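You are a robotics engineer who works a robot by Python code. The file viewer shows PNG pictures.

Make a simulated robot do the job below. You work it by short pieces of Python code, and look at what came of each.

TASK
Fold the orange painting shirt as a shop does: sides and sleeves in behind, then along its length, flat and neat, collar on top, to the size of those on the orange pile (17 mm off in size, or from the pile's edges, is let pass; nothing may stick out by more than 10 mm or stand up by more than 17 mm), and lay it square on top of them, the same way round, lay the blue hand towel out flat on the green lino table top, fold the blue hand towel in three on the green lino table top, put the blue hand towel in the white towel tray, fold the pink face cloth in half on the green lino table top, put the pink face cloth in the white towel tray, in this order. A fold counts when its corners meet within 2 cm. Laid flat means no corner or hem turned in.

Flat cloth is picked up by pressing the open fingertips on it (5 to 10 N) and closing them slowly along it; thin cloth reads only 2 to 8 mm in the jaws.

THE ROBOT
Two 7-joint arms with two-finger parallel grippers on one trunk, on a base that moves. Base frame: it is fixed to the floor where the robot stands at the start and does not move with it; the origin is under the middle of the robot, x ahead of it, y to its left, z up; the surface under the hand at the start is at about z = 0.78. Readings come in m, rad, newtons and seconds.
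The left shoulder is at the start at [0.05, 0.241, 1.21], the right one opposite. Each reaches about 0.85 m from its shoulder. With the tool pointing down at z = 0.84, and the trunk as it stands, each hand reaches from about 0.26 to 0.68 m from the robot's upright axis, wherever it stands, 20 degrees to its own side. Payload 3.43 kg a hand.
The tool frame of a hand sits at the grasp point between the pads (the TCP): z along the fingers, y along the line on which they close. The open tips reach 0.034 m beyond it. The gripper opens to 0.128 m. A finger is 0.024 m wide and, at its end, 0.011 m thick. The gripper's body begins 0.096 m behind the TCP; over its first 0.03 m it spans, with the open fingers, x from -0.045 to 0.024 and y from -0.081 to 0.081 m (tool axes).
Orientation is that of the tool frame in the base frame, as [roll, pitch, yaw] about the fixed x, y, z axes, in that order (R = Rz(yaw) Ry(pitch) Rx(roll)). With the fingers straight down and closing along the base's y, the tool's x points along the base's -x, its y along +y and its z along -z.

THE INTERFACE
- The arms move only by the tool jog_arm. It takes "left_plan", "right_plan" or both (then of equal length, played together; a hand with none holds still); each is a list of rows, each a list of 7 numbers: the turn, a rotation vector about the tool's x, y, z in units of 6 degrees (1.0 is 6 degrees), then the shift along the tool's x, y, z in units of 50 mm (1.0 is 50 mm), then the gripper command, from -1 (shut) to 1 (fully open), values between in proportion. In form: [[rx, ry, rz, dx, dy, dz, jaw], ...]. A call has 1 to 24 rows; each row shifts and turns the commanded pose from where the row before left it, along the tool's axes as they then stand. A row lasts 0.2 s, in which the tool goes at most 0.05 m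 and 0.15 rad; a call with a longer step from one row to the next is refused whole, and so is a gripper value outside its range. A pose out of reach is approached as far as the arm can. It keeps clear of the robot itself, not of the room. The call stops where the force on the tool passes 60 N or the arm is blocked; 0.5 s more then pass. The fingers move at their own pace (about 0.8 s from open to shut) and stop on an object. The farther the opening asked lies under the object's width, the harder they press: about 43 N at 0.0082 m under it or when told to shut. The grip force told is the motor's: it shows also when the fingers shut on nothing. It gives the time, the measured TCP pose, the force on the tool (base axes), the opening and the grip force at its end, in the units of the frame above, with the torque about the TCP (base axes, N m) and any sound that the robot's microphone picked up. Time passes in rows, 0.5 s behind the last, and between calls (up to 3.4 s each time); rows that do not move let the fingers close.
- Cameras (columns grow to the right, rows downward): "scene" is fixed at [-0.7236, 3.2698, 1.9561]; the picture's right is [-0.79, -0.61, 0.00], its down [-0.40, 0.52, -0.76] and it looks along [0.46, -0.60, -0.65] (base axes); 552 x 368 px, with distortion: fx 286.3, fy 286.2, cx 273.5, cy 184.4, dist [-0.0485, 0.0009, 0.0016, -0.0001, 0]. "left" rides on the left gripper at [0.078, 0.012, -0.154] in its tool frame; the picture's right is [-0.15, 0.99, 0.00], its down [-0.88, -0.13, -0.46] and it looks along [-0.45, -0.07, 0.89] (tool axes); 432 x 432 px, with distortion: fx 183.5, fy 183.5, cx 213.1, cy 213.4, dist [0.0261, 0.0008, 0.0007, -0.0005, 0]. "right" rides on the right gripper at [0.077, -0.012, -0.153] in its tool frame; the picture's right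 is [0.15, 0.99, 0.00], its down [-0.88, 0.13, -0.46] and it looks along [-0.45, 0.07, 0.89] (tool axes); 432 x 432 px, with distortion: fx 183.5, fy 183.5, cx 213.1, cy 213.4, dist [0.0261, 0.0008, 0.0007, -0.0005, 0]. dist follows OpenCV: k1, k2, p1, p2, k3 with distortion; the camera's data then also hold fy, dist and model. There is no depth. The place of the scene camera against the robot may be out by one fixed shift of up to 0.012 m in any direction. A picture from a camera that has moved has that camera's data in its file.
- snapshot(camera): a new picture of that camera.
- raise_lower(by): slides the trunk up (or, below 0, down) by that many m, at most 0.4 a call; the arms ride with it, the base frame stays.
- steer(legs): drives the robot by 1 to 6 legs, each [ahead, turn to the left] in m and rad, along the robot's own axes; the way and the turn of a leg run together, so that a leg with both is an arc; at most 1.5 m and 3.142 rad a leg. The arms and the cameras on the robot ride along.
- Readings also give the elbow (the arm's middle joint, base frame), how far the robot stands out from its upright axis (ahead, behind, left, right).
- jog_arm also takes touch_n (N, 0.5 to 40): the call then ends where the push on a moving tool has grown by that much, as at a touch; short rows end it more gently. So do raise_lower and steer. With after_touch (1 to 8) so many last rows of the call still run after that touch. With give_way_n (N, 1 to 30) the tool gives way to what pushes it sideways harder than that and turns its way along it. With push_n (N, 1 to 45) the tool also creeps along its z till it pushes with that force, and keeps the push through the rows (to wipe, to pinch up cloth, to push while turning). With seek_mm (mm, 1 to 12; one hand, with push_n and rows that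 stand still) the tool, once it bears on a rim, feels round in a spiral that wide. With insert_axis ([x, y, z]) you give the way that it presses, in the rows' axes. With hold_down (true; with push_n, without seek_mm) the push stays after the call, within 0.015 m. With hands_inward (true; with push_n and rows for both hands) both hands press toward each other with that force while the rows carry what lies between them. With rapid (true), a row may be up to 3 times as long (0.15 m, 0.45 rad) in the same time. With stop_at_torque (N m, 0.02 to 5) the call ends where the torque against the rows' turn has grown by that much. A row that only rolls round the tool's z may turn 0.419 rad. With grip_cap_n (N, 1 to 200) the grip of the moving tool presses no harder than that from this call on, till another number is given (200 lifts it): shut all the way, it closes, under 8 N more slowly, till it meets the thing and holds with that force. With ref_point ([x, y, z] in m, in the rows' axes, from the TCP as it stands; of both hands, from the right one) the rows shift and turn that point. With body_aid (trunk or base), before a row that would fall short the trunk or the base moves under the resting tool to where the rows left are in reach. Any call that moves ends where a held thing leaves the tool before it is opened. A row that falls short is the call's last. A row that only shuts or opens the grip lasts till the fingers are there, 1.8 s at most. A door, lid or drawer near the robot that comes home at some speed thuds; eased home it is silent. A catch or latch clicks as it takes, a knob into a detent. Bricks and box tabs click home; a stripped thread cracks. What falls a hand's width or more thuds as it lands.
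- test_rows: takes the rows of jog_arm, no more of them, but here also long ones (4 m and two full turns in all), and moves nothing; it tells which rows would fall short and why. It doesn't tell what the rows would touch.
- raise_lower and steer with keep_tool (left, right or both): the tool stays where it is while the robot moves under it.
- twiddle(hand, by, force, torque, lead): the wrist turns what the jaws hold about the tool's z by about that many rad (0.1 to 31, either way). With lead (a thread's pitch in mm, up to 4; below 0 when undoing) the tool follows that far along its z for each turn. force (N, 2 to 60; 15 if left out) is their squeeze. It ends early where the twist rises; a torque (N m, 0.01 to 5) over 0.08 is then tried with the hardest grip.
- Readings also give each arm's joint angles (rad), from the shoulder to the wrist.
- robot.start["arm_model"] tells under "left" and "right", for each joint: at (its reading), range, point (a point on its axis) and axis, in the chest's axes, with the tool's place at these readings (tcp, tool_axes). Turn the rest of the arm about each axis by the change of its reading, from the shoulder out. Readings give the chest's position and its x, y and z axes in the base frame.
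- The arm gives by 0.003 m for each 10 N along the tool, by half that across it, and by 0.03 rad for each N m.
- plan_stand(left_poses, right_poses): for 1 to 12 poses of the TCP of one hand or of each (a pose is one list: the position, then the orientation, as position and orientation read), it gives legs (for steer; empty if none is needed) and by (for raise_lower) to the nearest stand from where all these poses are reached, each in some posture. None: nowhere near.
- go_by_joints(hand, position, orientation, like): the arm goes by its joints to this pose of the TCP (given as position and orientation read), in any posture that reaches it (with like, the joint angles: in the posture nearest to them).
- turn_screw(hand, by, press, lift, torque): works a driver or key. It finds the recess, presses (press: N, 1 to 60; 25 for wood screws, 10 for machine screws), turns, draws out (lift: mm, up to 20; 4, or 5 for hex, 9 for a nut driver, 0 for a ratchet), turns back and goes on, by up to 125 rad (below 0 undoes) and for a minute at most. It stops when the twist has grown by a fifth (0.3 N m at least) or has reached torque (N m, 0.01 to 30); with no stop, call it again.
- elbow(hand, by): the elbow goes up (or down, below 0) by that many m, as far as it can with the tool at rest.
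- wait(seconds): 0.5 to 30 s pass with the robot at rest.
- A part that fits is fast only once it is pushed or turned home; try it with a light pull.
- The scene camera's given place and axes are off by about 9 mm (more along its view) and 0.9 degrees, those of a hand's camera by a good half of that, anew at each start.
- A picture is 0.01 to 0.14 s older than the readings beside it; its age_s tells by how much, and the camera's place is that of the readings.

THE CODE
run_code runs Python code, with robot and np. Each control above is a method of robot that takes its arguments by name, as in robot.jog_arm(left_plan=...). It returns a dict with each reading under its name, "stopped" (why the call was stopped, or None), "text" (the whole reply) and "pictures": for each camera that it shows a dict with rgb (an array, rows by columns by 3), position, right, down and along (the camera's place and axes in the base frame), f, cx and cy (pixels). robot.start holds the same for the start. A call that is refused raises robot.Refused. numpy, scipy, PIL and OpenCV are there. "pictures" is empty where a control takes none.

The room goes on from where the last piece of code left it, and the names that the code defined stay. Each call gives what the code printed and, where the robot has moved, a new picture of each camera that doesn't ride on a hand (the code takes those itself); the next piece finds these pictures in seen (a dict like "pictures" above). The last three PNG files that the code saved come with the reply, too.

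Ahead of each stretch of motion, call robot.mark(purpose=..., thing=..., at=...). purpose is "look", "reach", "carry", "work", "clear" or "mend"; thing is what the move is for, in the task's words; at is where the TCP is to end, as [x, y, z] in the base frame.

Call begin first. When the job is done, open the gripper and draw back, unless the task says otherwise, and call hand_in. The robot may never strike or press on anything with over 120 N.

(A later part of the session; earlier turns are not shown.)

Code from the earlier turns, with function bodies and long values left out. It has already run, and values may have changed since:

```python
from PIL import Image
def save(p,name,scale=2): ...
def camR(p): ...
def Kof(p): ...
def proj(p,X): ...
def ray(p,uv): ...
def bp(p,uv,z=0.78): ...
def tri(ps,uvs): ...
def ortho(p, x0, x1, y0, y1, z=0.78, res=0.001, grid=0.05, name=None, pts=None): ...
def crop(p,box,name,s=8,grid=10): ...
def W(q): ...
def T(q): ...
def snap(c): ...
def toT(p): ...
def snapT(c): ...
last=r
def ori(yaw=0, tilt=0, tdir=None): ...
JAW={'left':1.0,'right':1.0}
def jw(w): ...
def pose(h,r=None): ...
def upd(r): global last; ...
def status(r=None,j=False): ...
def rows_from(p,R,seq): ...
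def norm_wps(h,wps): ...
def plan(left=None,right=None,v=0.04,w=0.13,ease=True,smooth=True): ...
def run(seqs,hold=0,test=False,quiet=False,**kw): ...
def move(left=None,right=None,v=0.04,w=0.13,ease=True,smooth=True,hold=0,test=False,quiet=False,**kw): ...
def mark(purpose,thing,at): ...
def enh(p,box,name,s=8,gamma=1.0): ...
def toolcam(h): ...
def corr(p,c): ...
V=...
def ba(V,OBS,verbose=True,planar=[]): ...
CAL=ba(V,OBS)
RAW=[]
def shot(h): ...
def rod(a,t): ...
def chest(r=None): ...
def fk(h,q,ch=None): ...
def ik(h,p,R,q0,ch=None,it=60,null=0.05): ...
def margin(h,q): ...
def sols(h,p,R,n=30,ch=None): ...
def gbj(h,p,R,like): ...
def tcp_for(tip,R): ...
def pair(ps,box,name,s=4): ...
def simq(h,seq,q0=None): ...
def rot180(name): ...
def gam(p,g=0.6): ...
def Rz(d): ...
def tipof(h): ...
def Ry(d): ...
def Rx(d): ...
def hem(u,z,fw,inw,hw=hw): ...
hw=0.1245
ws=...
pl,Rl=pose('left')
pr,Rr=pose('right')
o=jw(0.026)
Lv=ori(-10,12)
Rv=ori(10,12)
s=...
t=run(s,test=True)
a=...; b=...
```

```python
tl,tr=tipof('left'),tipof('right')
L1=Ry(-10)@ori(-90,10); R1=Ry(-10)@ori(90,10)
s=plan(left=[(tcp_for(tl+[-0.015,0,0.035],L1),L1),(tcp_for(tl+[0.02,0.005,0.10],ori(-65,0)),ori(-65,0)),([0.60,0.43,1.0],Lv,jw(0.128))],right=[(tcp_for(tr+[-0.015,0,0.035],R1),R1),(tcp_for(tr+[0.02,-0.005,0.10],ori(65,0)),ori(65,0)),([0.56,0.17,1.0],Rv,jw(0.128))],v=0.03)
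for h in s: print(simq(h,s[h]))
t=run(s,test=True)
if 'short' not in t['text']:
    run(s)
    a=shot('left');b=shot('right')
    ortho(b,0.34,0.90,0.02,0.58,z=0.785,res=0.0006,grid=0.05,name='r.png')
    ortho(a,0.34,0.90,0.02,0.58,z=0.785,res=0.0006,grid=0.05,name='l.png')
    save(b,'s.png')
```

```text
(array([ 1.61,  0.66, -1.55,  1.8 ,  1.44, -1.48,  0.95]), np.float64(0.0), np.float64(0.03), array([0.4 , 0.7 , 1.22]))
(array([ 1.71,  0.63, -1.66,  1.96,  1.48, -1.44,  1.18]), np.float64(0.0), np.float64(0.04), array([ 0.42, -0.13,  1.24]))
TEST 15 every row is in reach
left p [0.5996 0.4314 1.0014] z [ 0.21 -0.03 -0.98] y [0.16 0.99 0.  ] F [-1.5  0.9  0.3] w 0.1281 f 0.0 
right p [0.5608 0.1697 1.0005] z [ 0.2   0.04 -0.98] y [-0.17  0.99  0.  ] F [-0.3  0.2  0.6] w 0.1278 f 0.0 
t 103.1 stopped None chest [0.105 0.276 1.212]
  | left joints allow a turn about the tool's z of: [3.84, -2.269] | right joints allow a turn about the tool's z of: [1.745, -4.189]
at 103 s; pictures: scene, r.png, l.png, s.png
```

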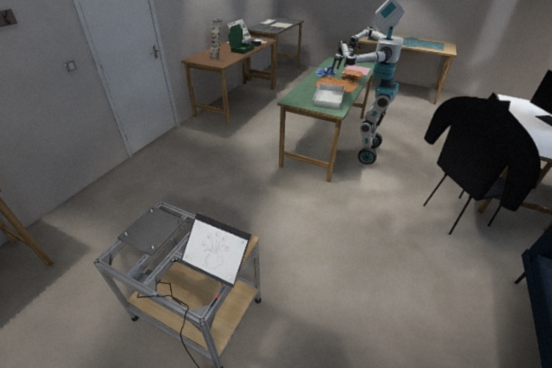

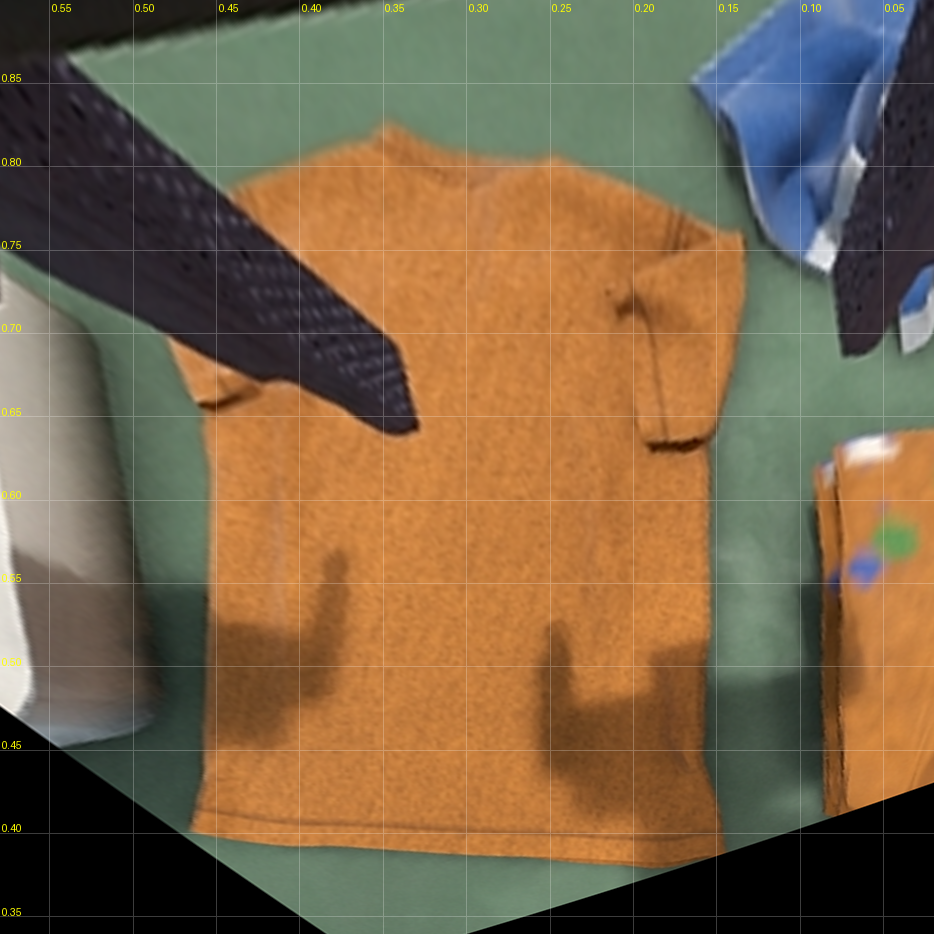

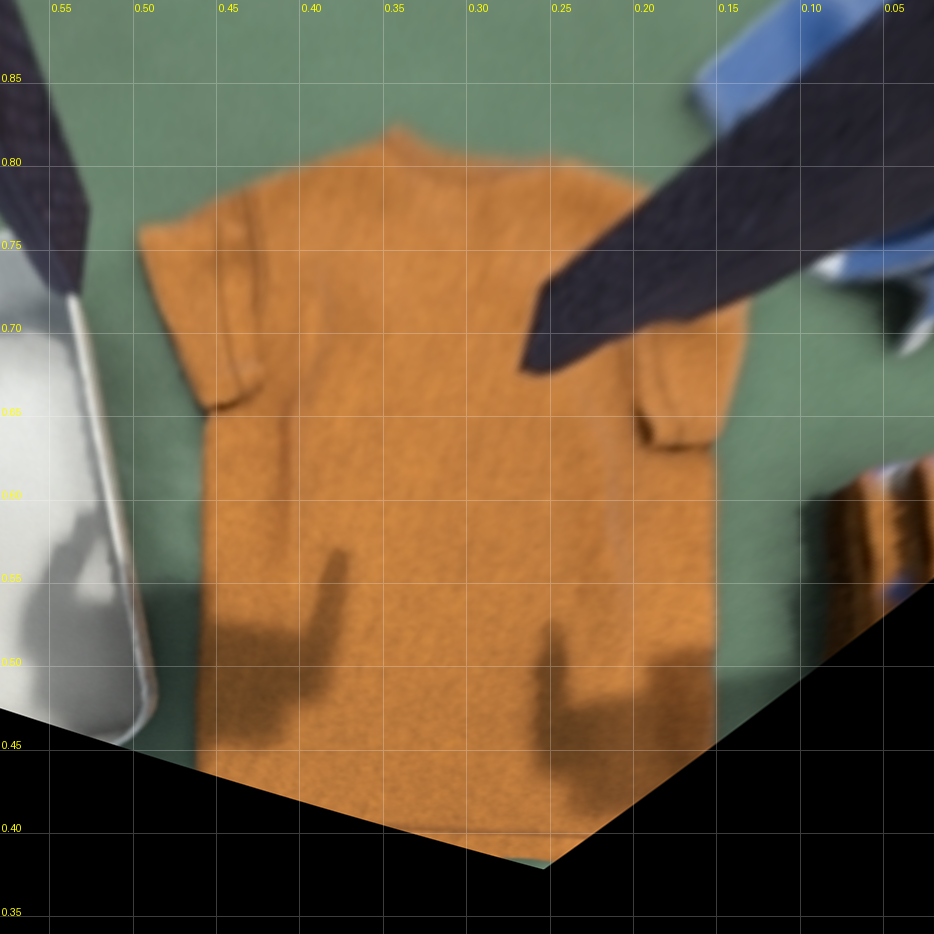

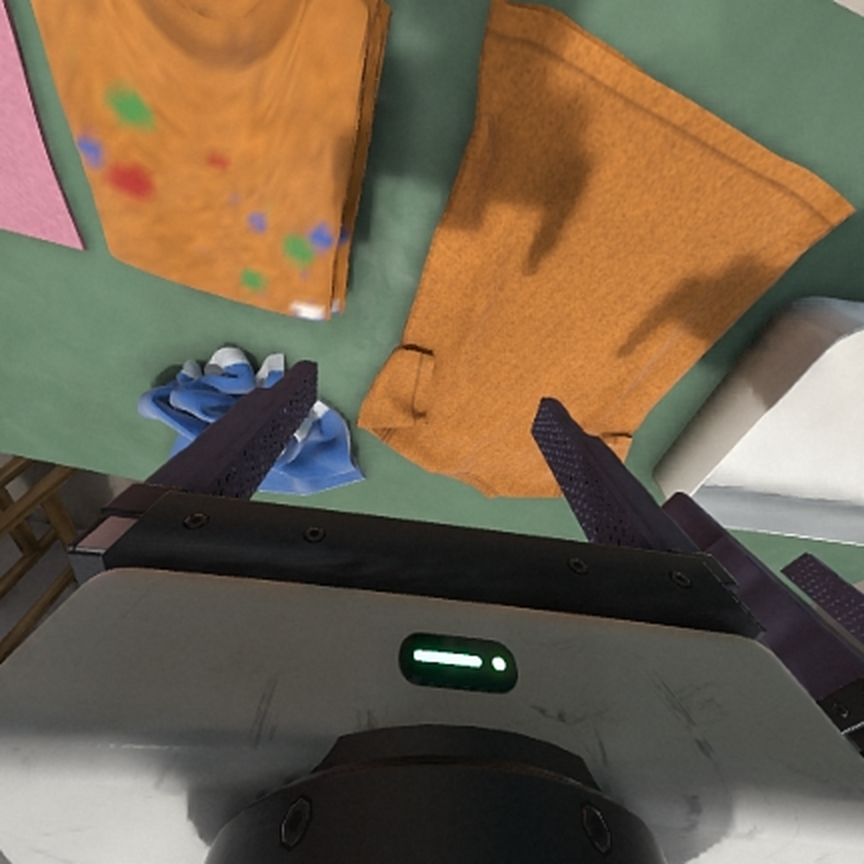

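```python
aS,bS=a,b
cands=[]
for i,(h,p) in enumerate(RAW):
    q=corr(p,CAL[h]); u=proj(q,[[0.40,-0.06,0.83],[0.61,0.08,0.83],[0.61,-0.09,0.83],[0.41,0.08,0.83]])
    if h=='right' and (u>0).all() and (u[:,0]<432).all() and (u[:,1]<250).all(): cands.append(i); print(i,h,q['position'].round(2),u.round(0).tolist())
def getp(i): h,p=RAW[i]; return corr(p,CAL[h])
def multi(ps,x0,x1,y0,y1,z,res,name,grid=0.02,pts=None):
    ims=[]
    for p in ps:
        ortho(p,x0,x1,y0,y1,z=z,res=res,grid=grid,name='tmp.bmp',pts=pts); ims.append(Image.open('tmp.bmp').copy())
    o=Image.new('RGB',(sum(i.width for i in ims),ims[0].height)); x=0
    for i in ims: o.paste(i,(x,0)); x+=i.width
    o.save(name)
C={k:corr(p,CAL[h]) for k,(h,p) in V.items()}
multi([C['R0'],C['R1'],bS],0.37,0.64,-0.12,0.11,0.833,0.00045,'r.png')
multi([getp(i) for i in cands[:3]],0.37,0.64,-0.12,0.11,0.833,0.00045,'l.png')
```

```text
35 right [0.57 0.2  1.48] [[297.0, 147.0], [225.0, 126.0], [268.0, 85.0], [262.0, 173.0]]
37 right [0.57 0.3  1.49] [[241.0, 222.0], [245.0, 159.0], [279.0, 183.0], [214.0, 204.0]]
39 right [0.57 0.3  1.49] [[241.0, 222.0], [245.0, 159.0], [279.0, 183.0], [214.0, 204.0]]
41 right [0.55 0.31 1.49] [[212.0, 233.0], [238.0, 176.0], [259.0, 210.0], [194.0, 206.0]]
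43 right [0.55 0.31 1.49] [[212.0, 233.0], [238.0, 176.0], [259.0, 210.0], [194.0, 206.0]]
at 103 s; pictures: r.png, l.png
```

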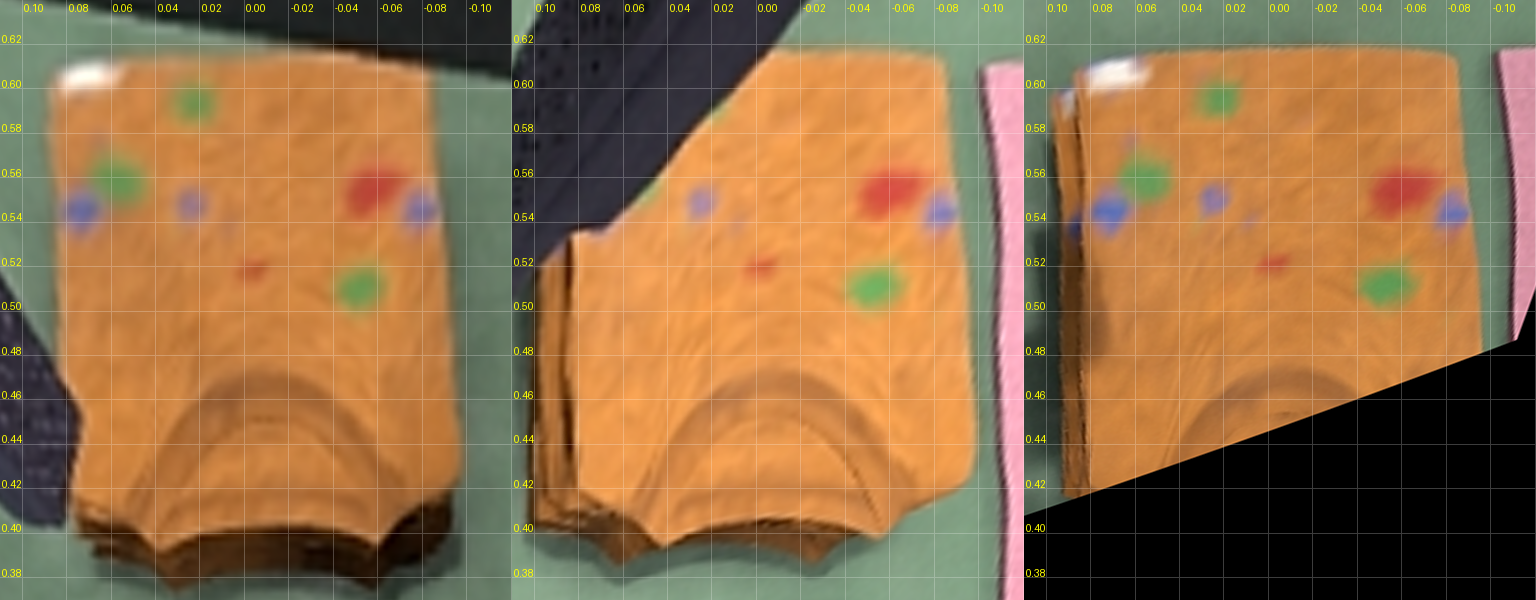

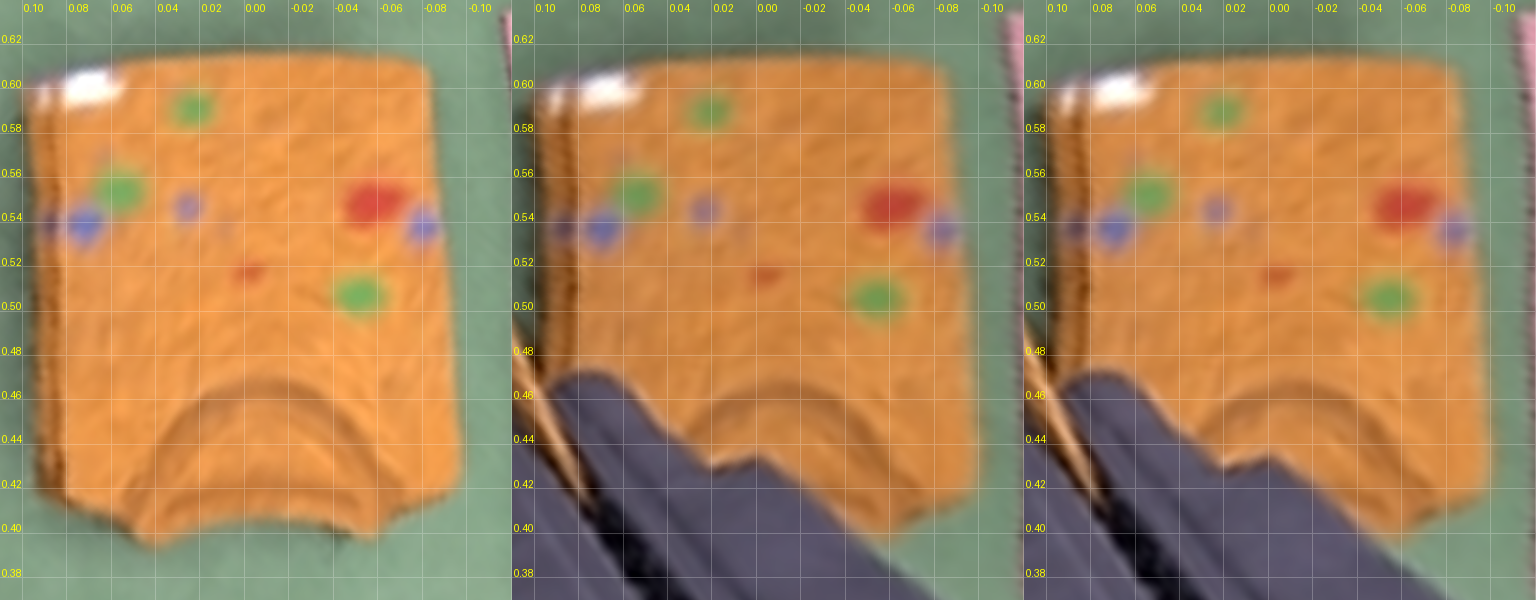

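```python
L1=ori(0,15); R1=ori(0,0)
s=plan(left=[([0.66,0.37,0.98],ori(-5,14),jw(0.07)),(tcp_for([0.685,0.195,0.87],L1),L1)],right=[([0.46,0.16,0.95],ori(5,4),jw(0.06)),(tcp_for([0.41,0.165,0.84],R1),R1)],v=0.035)
for h in s: print(simq(h,s[h]))
t=run(s,test=True)
if 'short' not in t['text']:
    mark('reach','orange painting shirt',tcp_for([0.685,0.195,0.87],L1))
    run(s)
    a=shot('left');b=shot('right')
    save(a,'l.png'); save(b,'r.png')
    multi([aS,bS,a],0.60,0.84,0.11,0.30,0.79,0.0004,'s.png')
```

```text
(array([ 1.4 , -0.2 , -1.59,  0.85,  1.2 , -1.35,  1.08]), np.float64(0.0), np.float64(0.2), array([0.45, 0.44, 1.16]))
(array([ 1.47,  0.64, -1.86,  2.25,  1.28, -1.36,  1.68]), np.float64(0.0), np.float64(0.23), array([ 0.42, -0.13,  1.18]))
TEST 10 every row is in reach
left p [0.6753 0.1938 0.9031] z [ 0.26  0.   -0.97] y [0. 1. 0.] F [-0.9  3.4 -0.3] w 0.0705 f 0.0 
right p [0.4096 0.164  0.8729] z [-0.  0. -1.] y [-0.  1.  0.] F [ 1.  -1.8  0.1] w 0.0595 f 0.0 
t 105.6 stopped None chest [0.105 0.276 1.209]
  | left joints allow a turn about the tool's z of: [4.014, -2.094] | right joints allow a turn about the tool's z of: [1.396, -4.712]
at 106 s; pictures: scene, l.png, r.png, s.png
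```

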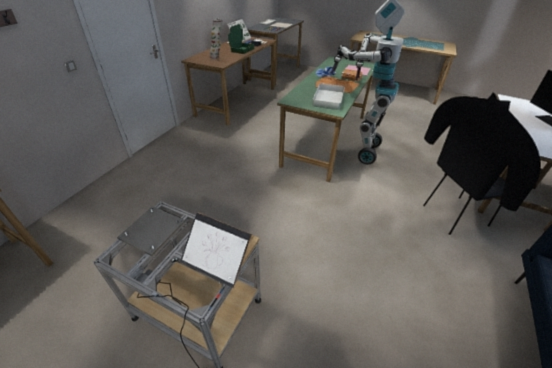

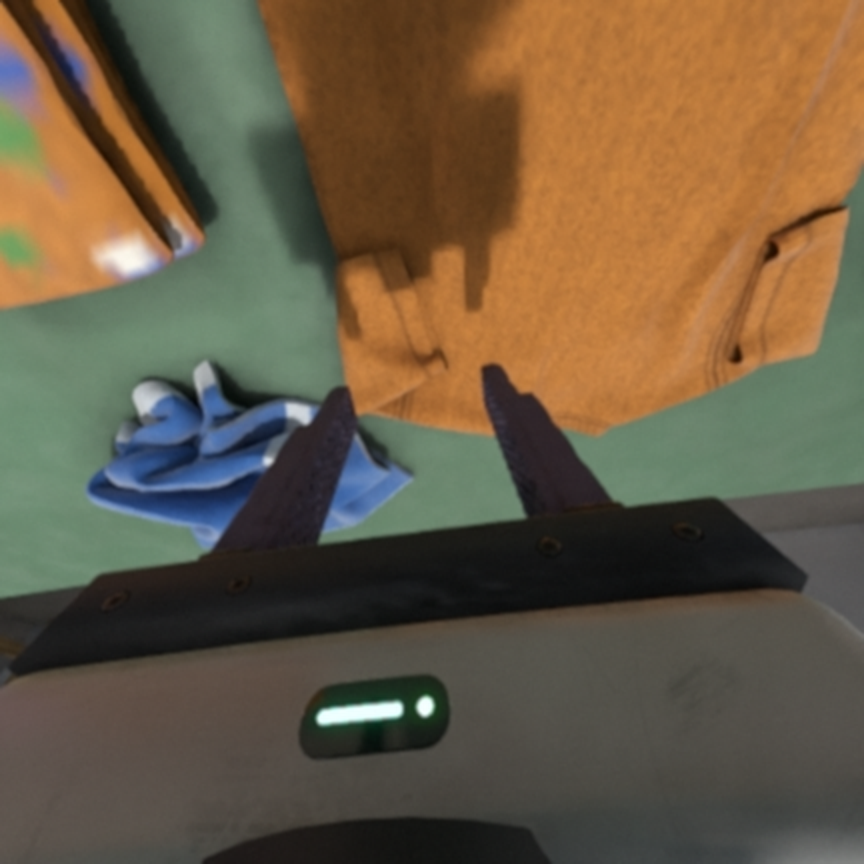

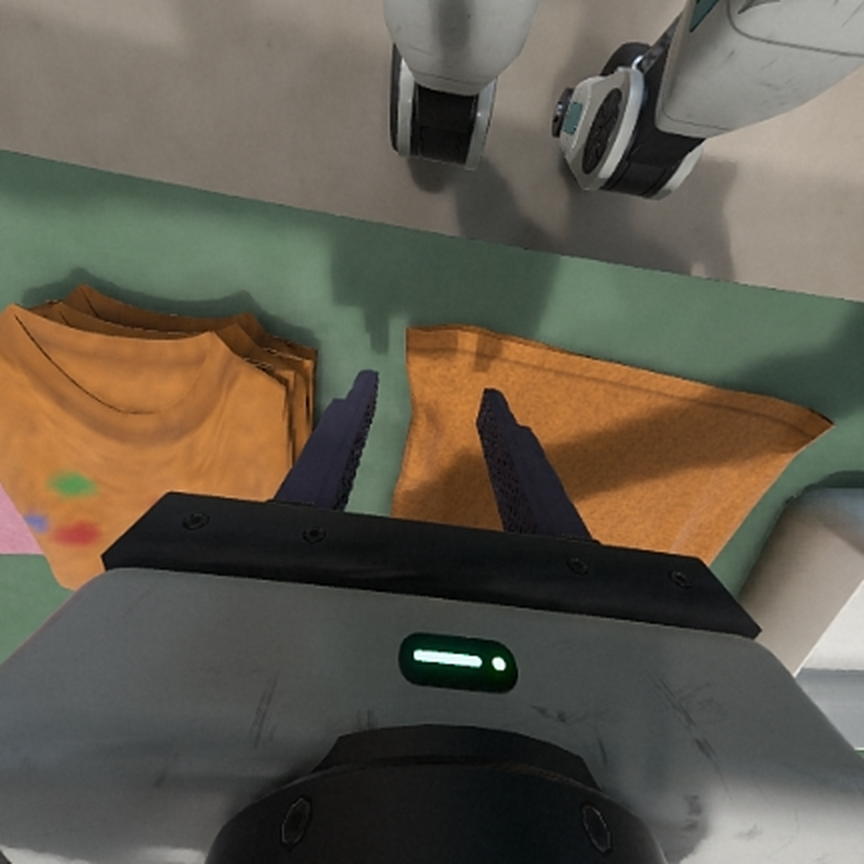

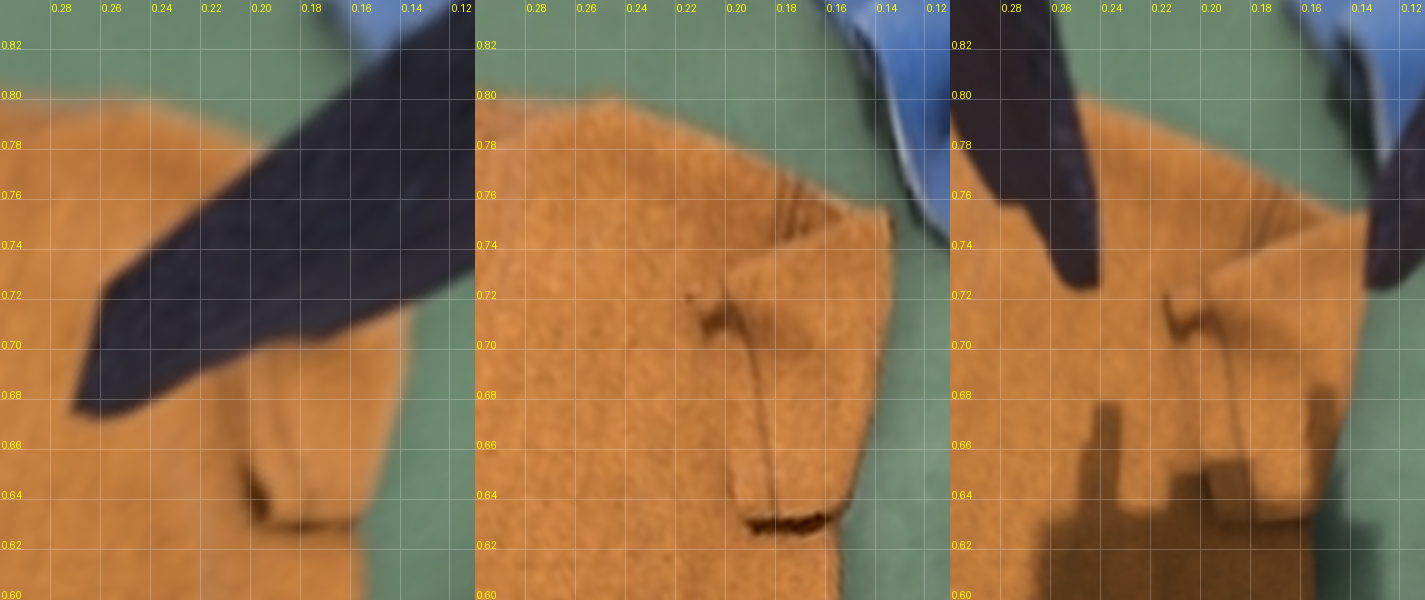

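```python
ortho(b,0.36,0.46,0.11,0.24,z=0.785,res=0.0002,grid=0.01,name='s.png')
Rg=ori(0,3,90)   # outer (-y) finger a little lower
Lg=Rx(-5)@ori(0,13)
print(Rg[:,1],Lg[:,1])
mark('reach','orange painting shirt',tcp_for([0.405,0.158,0.783],Rg))
move(left=[(tcp_for([0.712,0.206,0.815],Lg),Lg,jw(0.044))],right=[(tcp_for([0.405,0.159,0.80],Rg),Rg,jw(0.038))],v=0.025,quiet=True)
r=move(right=[(tcp_for([0.405,0.159,0.775],Rg),Rg)],v=0.003,ease=False,touch_n=5)
print(tipof('right'),tipof('left'))
a=shot('left');b=shot('right')
crop(a,(150,120,290,250),'l.png',7); crop(b,(150,120,290,250),'r.png',7)
```

```text
[-8.39167938e-20  9.98629535e-01  5.23359562e-02] [ 0.          0.9961947  -0.08715574]
left p [0.7043 0.2093 0.8486] z [ 0.23 -0.09 -0.97] y [ 0.01  1.   -0.09] F [-0.1  1.6 -1. ] w 0.0445 f 0.1 
right p [0.405  0.1578 0.8159] z [ 0.    0.05 -1.  ] y [-0.    1.    0.05] F [-1.  -2.2  0.7] w 0.0376 f 0.0 
t 109.1 stopped stopped in row 9 (right hand): the force on the tool changed by as much as was asked; the commanded pose now lies on the row's line, as far along as the tool got chest [0.105 0.276 1.21 ]
  | right joints allow a turn about the tool's z of: [1.396, -4.887] | stopped in row 9 (right hand): the force on the tool changed by as much as was asked; the commanded pose now lies on the row's line, as far along as the tool got
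[0.40504934 0.15963541 0.78194888] [0.71209102 0.20625909 0.81564334]
at 109 s; pictures: scene, s.png, l.png, r.png
```

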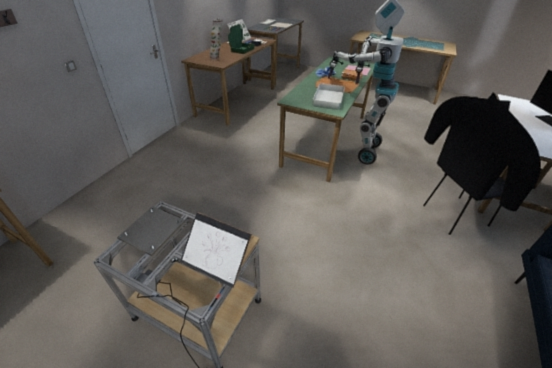

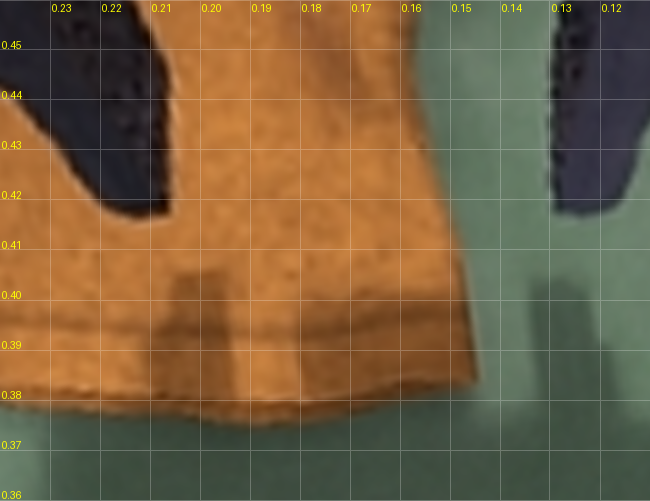

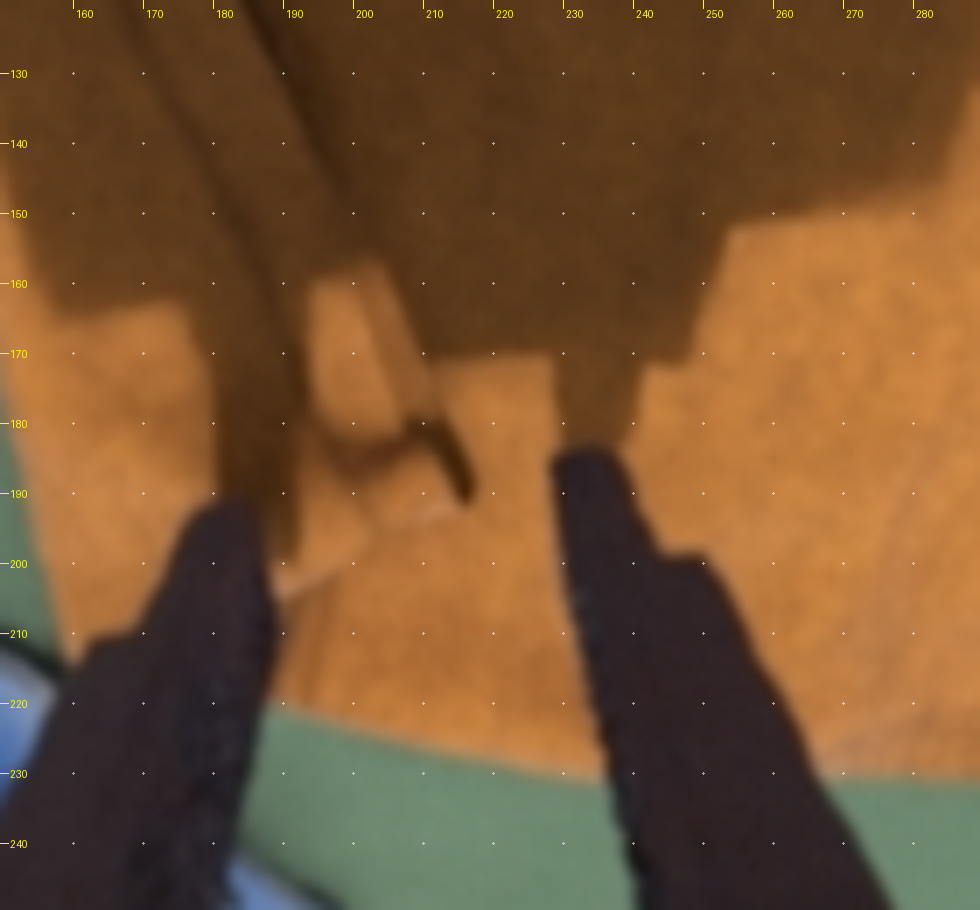

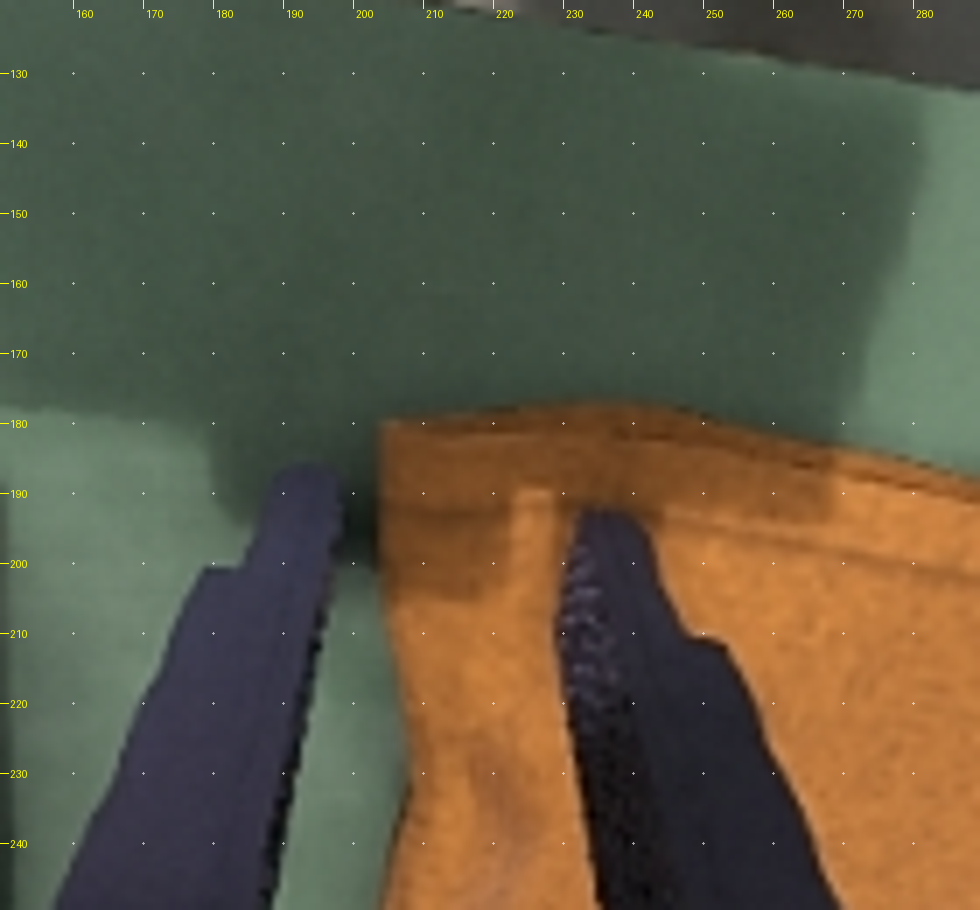

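```python
def pinch(h,shift,push=6,n=6,w0=None,quiet=False):
    # close slowly along the cloth; shift = world (table) displacement of the TCP during closing
    p,R=pose(h); w0=w0 or last[h+'_gripper_width']; d=R.T@np.asarray(shift,float)/n/0.05
    rows=[[0,0,0,0,0,0,JAW[h]]]*2 if push else []
    for i in range(n):
        w=w0*(1-(i+1)/n); rows=rows+[[0,0,0,float(d[0]),float(d[1]),float(d[2]),jw(w) if i<n-1 else -1]]
    rows+=[[0,0,0,0,0,0,-1]]*2
    kw={'push_n':push} if push else {}
    r=upd(robot.jog_arm(**{h+'_plan':rows},**kw)); JAW[h]=-1
    if not quiet: status(r)
    return r
mark('work','orange painting shirt',pose('right')[0]+[0,0.012,0])
pinch('right',[0,0.012,0])
print(tipof('right'))
b=shot('right'); crop(b,(150,120,290,250),'r.png',7)
```

```text
left p [0.7042 0.2093 0.8489] z [ 0.23 -0.09 -0.97] y [ 0.01  1.   -0.09] F [-0.2  1.1 -0.8] w 0.0445 f 0.0 
right p [0.4053 0.1695 0.8162] z [-0.    0.05 -1.  ] y [-0.01  1.    0.05] F [-0.6 -4.1  5.1] w 0.0029 f 41.9 
t 111.2 stopped None chest [0.104 0.276 1.21 ]
  | right joints allow a turn about the tool's z of: [1.396, -4.887]
[0.40518477 0.17132049 0.78224716]
at 111 s; pictures: scene, r.png
```

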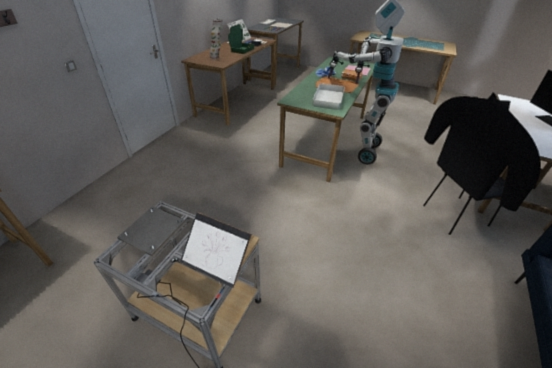

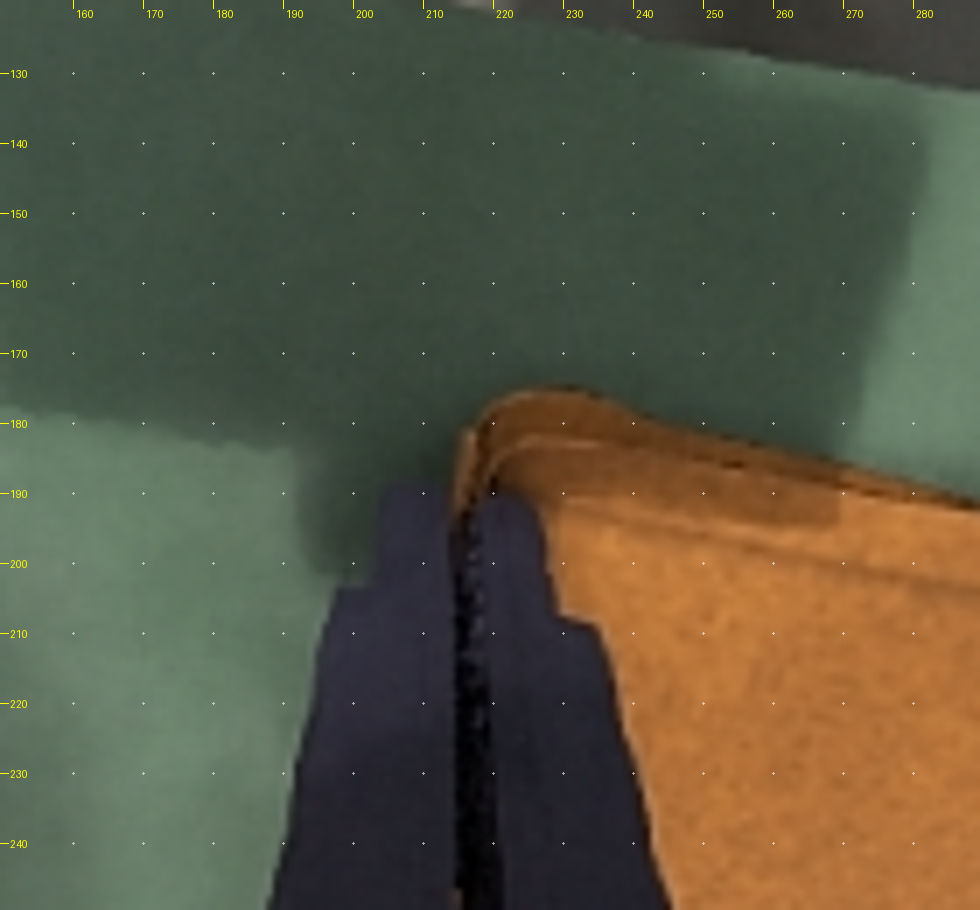

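```python
print(bp(a,[(217,191),(210,178),(200,184)],0.795))
mark('reach','orange painting shirt',tcp_for([0.714,0.206,0.788],Lg))
move(left=[(tcp_for([0.714,0.206,0.788],Lg),Lg)],v=0.012,hold=2)
a1=shot('left')
pinch('left',-0.014*Lg[:,1],push=0)
print(tipof('left'))
a2=shot('left'); pair([gam(a1,0.7),gam(a2,0.7)],(150,120,290,250),'l.png',5)
```

```text
[[0.71851913 0.21484947 0.795     ]
 [0.70007606 0.20931285 0.795     ]
 [0.70650024 0.19647324 0.795     ]]
left p [0.7062 0.2087 0.8209] z [ 0.22 -0.08 -0.97] y [ 0.    1.   -0.08] F [-0.2  0.4  0.8] w 0.0445 f 0.1 
right p [0.4053 0.1696 0.8162] z [-0.    0.05 -1.  ] y [-0.01  1.    0.05] F [-1.  -3.6  5.2] w 0.0029 f 42.2 
t 112.5 stopped None chest [0.104 0.276 1.21 ]
  | left joints allow a turn about the tool's z of: [3.84, 0.0]
left p [0.706  0.2084 0.8216] z [ 0.23 -0.08 -0.97] y [-0.    1.   -0.09] F [-1.6  2.4  1.5] w 0.0029 f 43.4 
right p [0.4052 0.1696 0.8162] z [-0.    0.05 -1.  ] y [-0.01  1.    0.05] F [-2.1 -2.6  6. ] w 0.0029 f 41.4 
t 114.4 stopped None chest [0.104 0.276 1.21 ]
  | left joints allow a turn about the tool's z of: [3.84, 0.0]
[0.71374393 0.2056351  0.78861455]
at 115 s; pictures: scene, l.png
```

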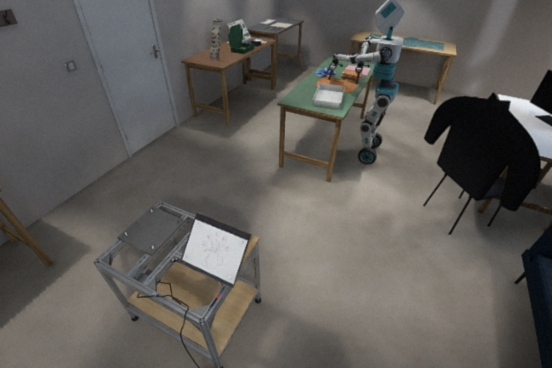

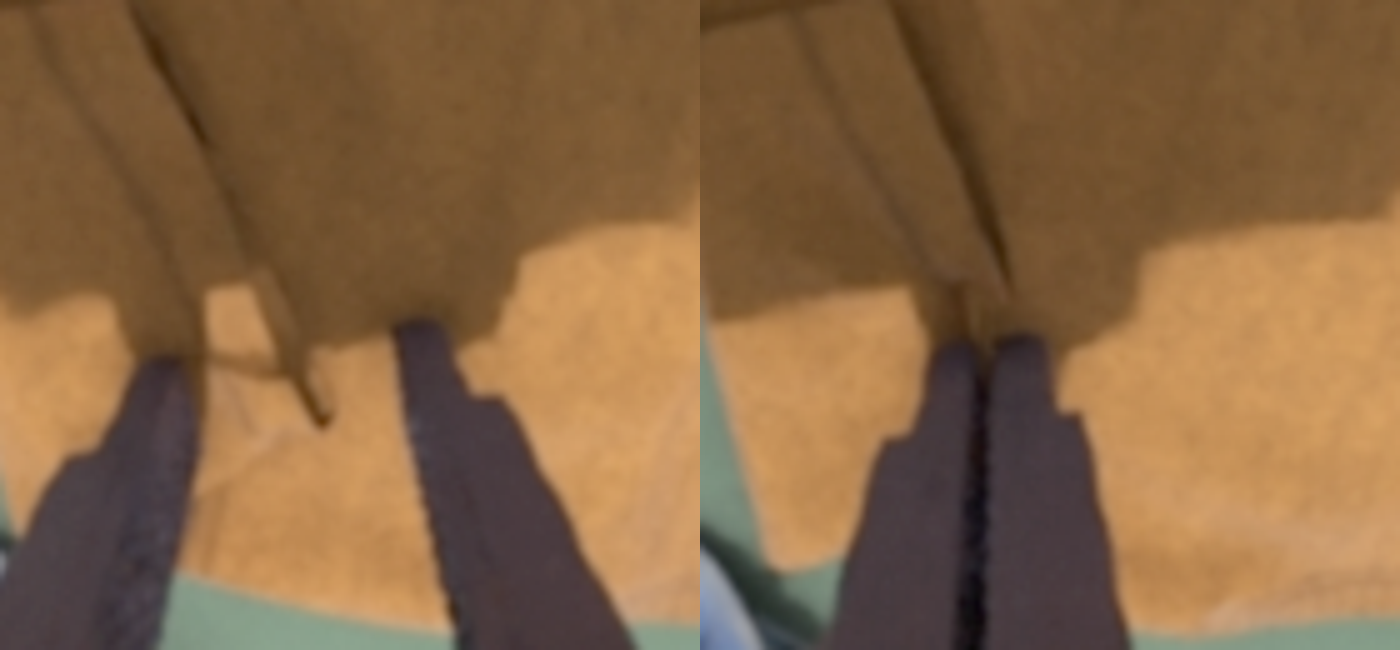

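```python
Lp=[(0.712,0.218,0.825),(0.706,0.262,0.842),(0.70,0.305,0.822),(0.698,0.326,0.796)]
Rp=[(0.405,0.187,0.808),(0.405,0.218,0.819),(0.405,0.247,0.808),(0.405,0.259,0.794)]
Lg2=ori(0,12); Rg2=ori(0,0)
s=plan(left=[(tcp_for(p,Lg2),Lg2) for p in Lp],right=[(tcp_for(p,Rg2),Rg2) for p in Rp],v=0.015)
t=run(s,test=True)
if 'short' not in t['text']:
    mark('work','orange painting shirt',tcp_for(Lp[-1],Lg2))
    run(s)
    a=shot('left');b=shot('right')
    save(a,'l.png'); save(b,'r.png')
    multi([a,b],0.35,0.85,0.12,0.50,0.79,0.0006,'s.png')
```

```text
TEST 13 every row is in reach
left p [0.6918 0.3263 0.8285] z [ 0.2   0.   -0.98] y [-0.  1. -0.] F [-0.   1.  -0.3] w 0.0029 f 43.0 
right p [0.4055 0.2587 0.8257] z [ 0.    0.01 -1.  ] y [0.   1.   0.01] F [-0.5 -2.8  0.2] w 0.0029 f 41.5 
t 118.0 stopped None chest [0.105 0.276 1.21 ]
  | left joints allow a turn about the tool's z of: [3.84, -2.094] | right joints allow a turn about the tool's z of: [1.571, -4.887]
at 118 s; pictures: scene, l.png, r.png, s.png
```

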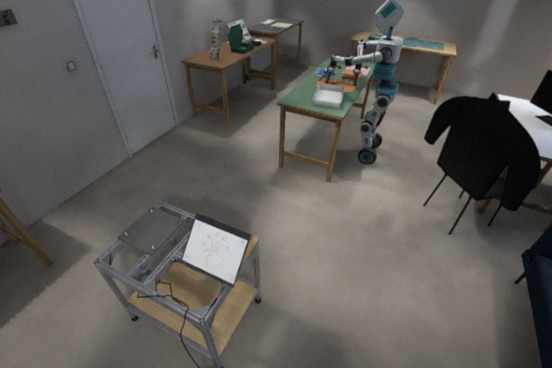

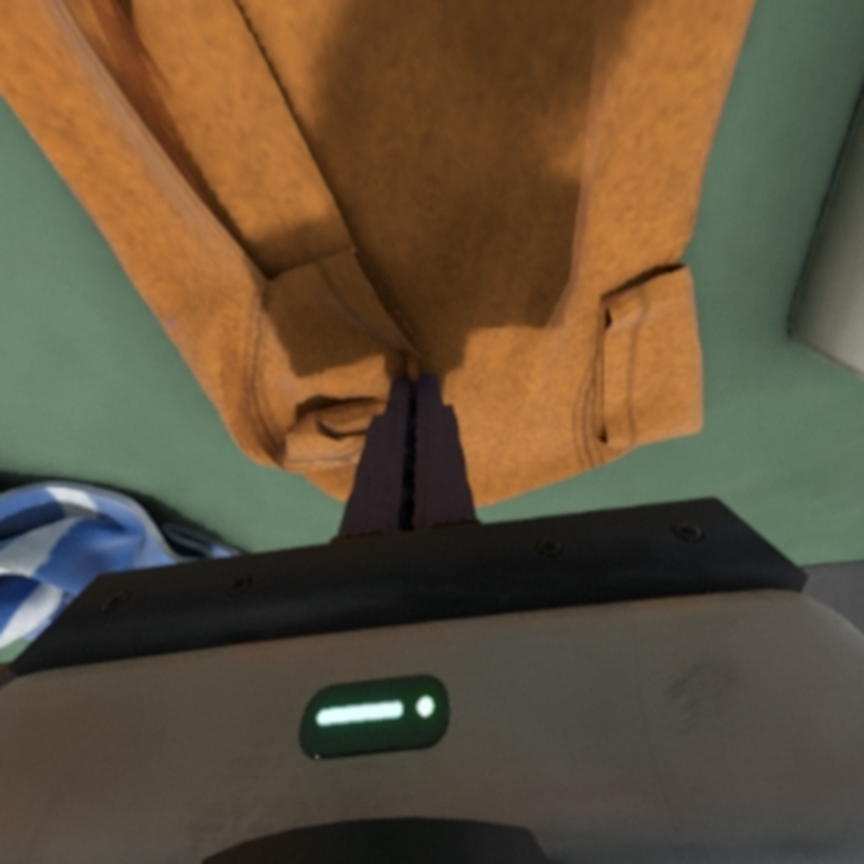

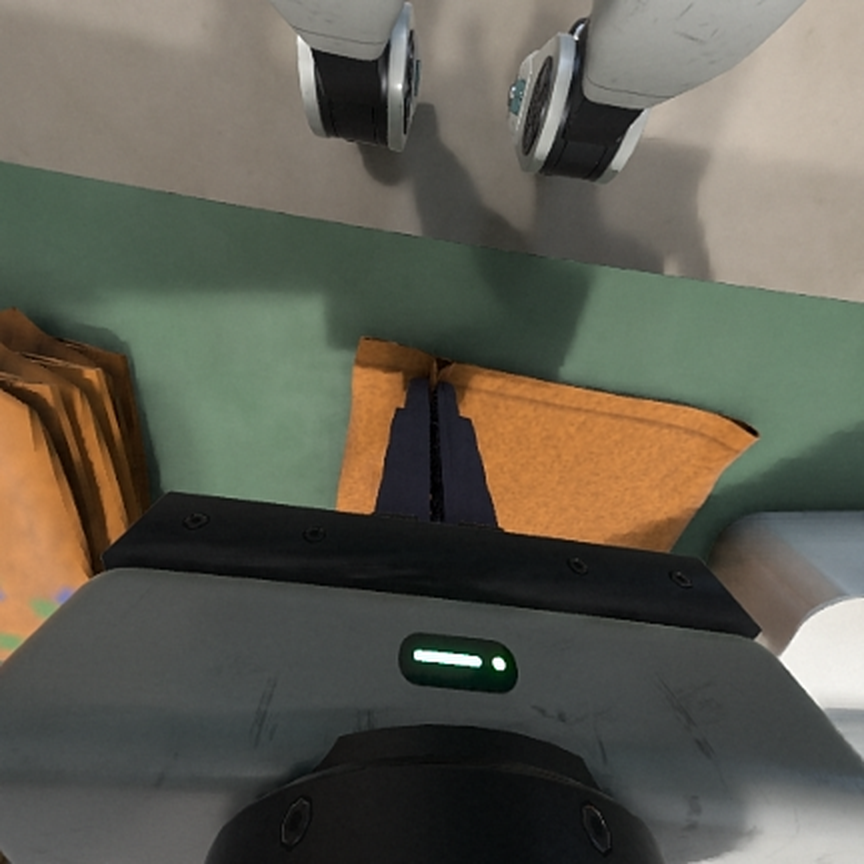

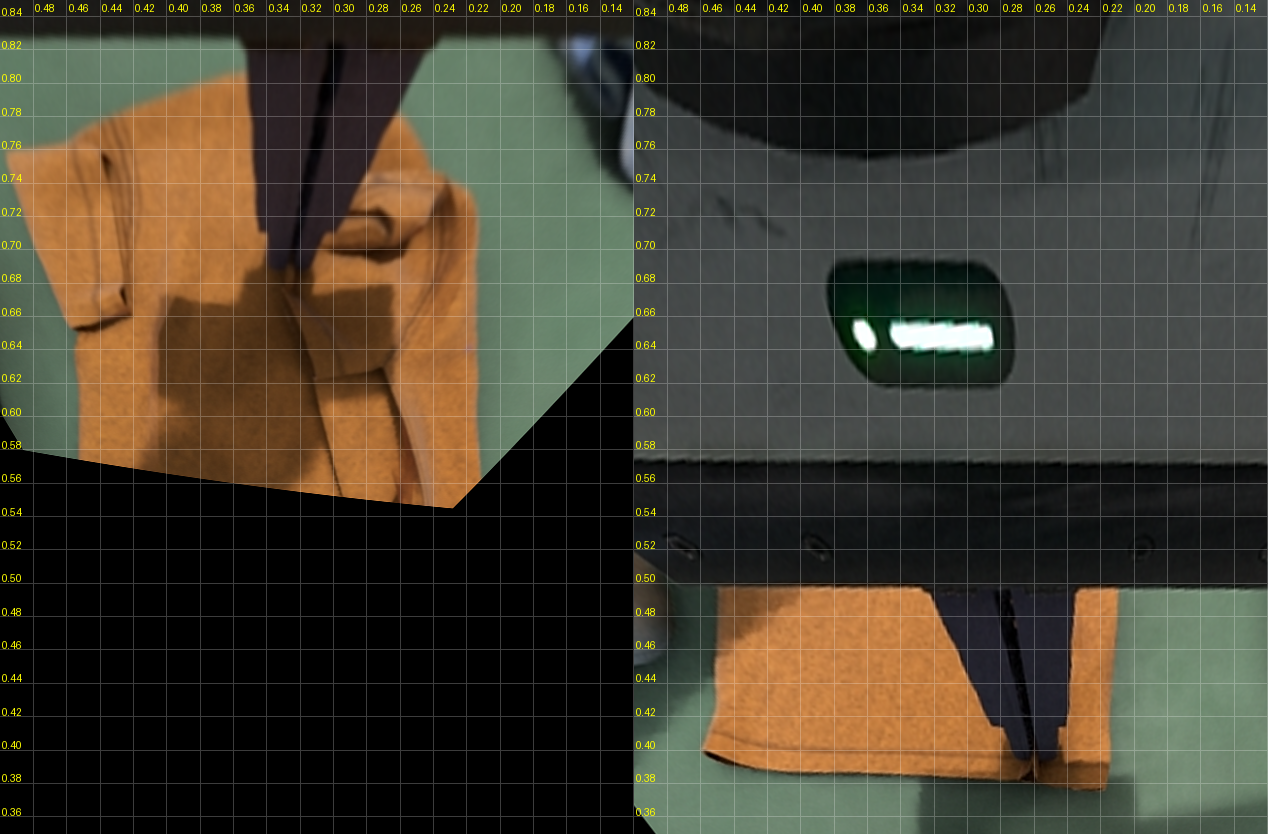

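```python
a=shot('left')
enh(a,(90,110,260,265),'l.png',7)
ortho(a,0.58,0.84,0.18,0.40,z=0.795,res=0.0003,grid=0.02,name='s.png')
```

```text
at 118 s; pictures: l.png, s.png
```

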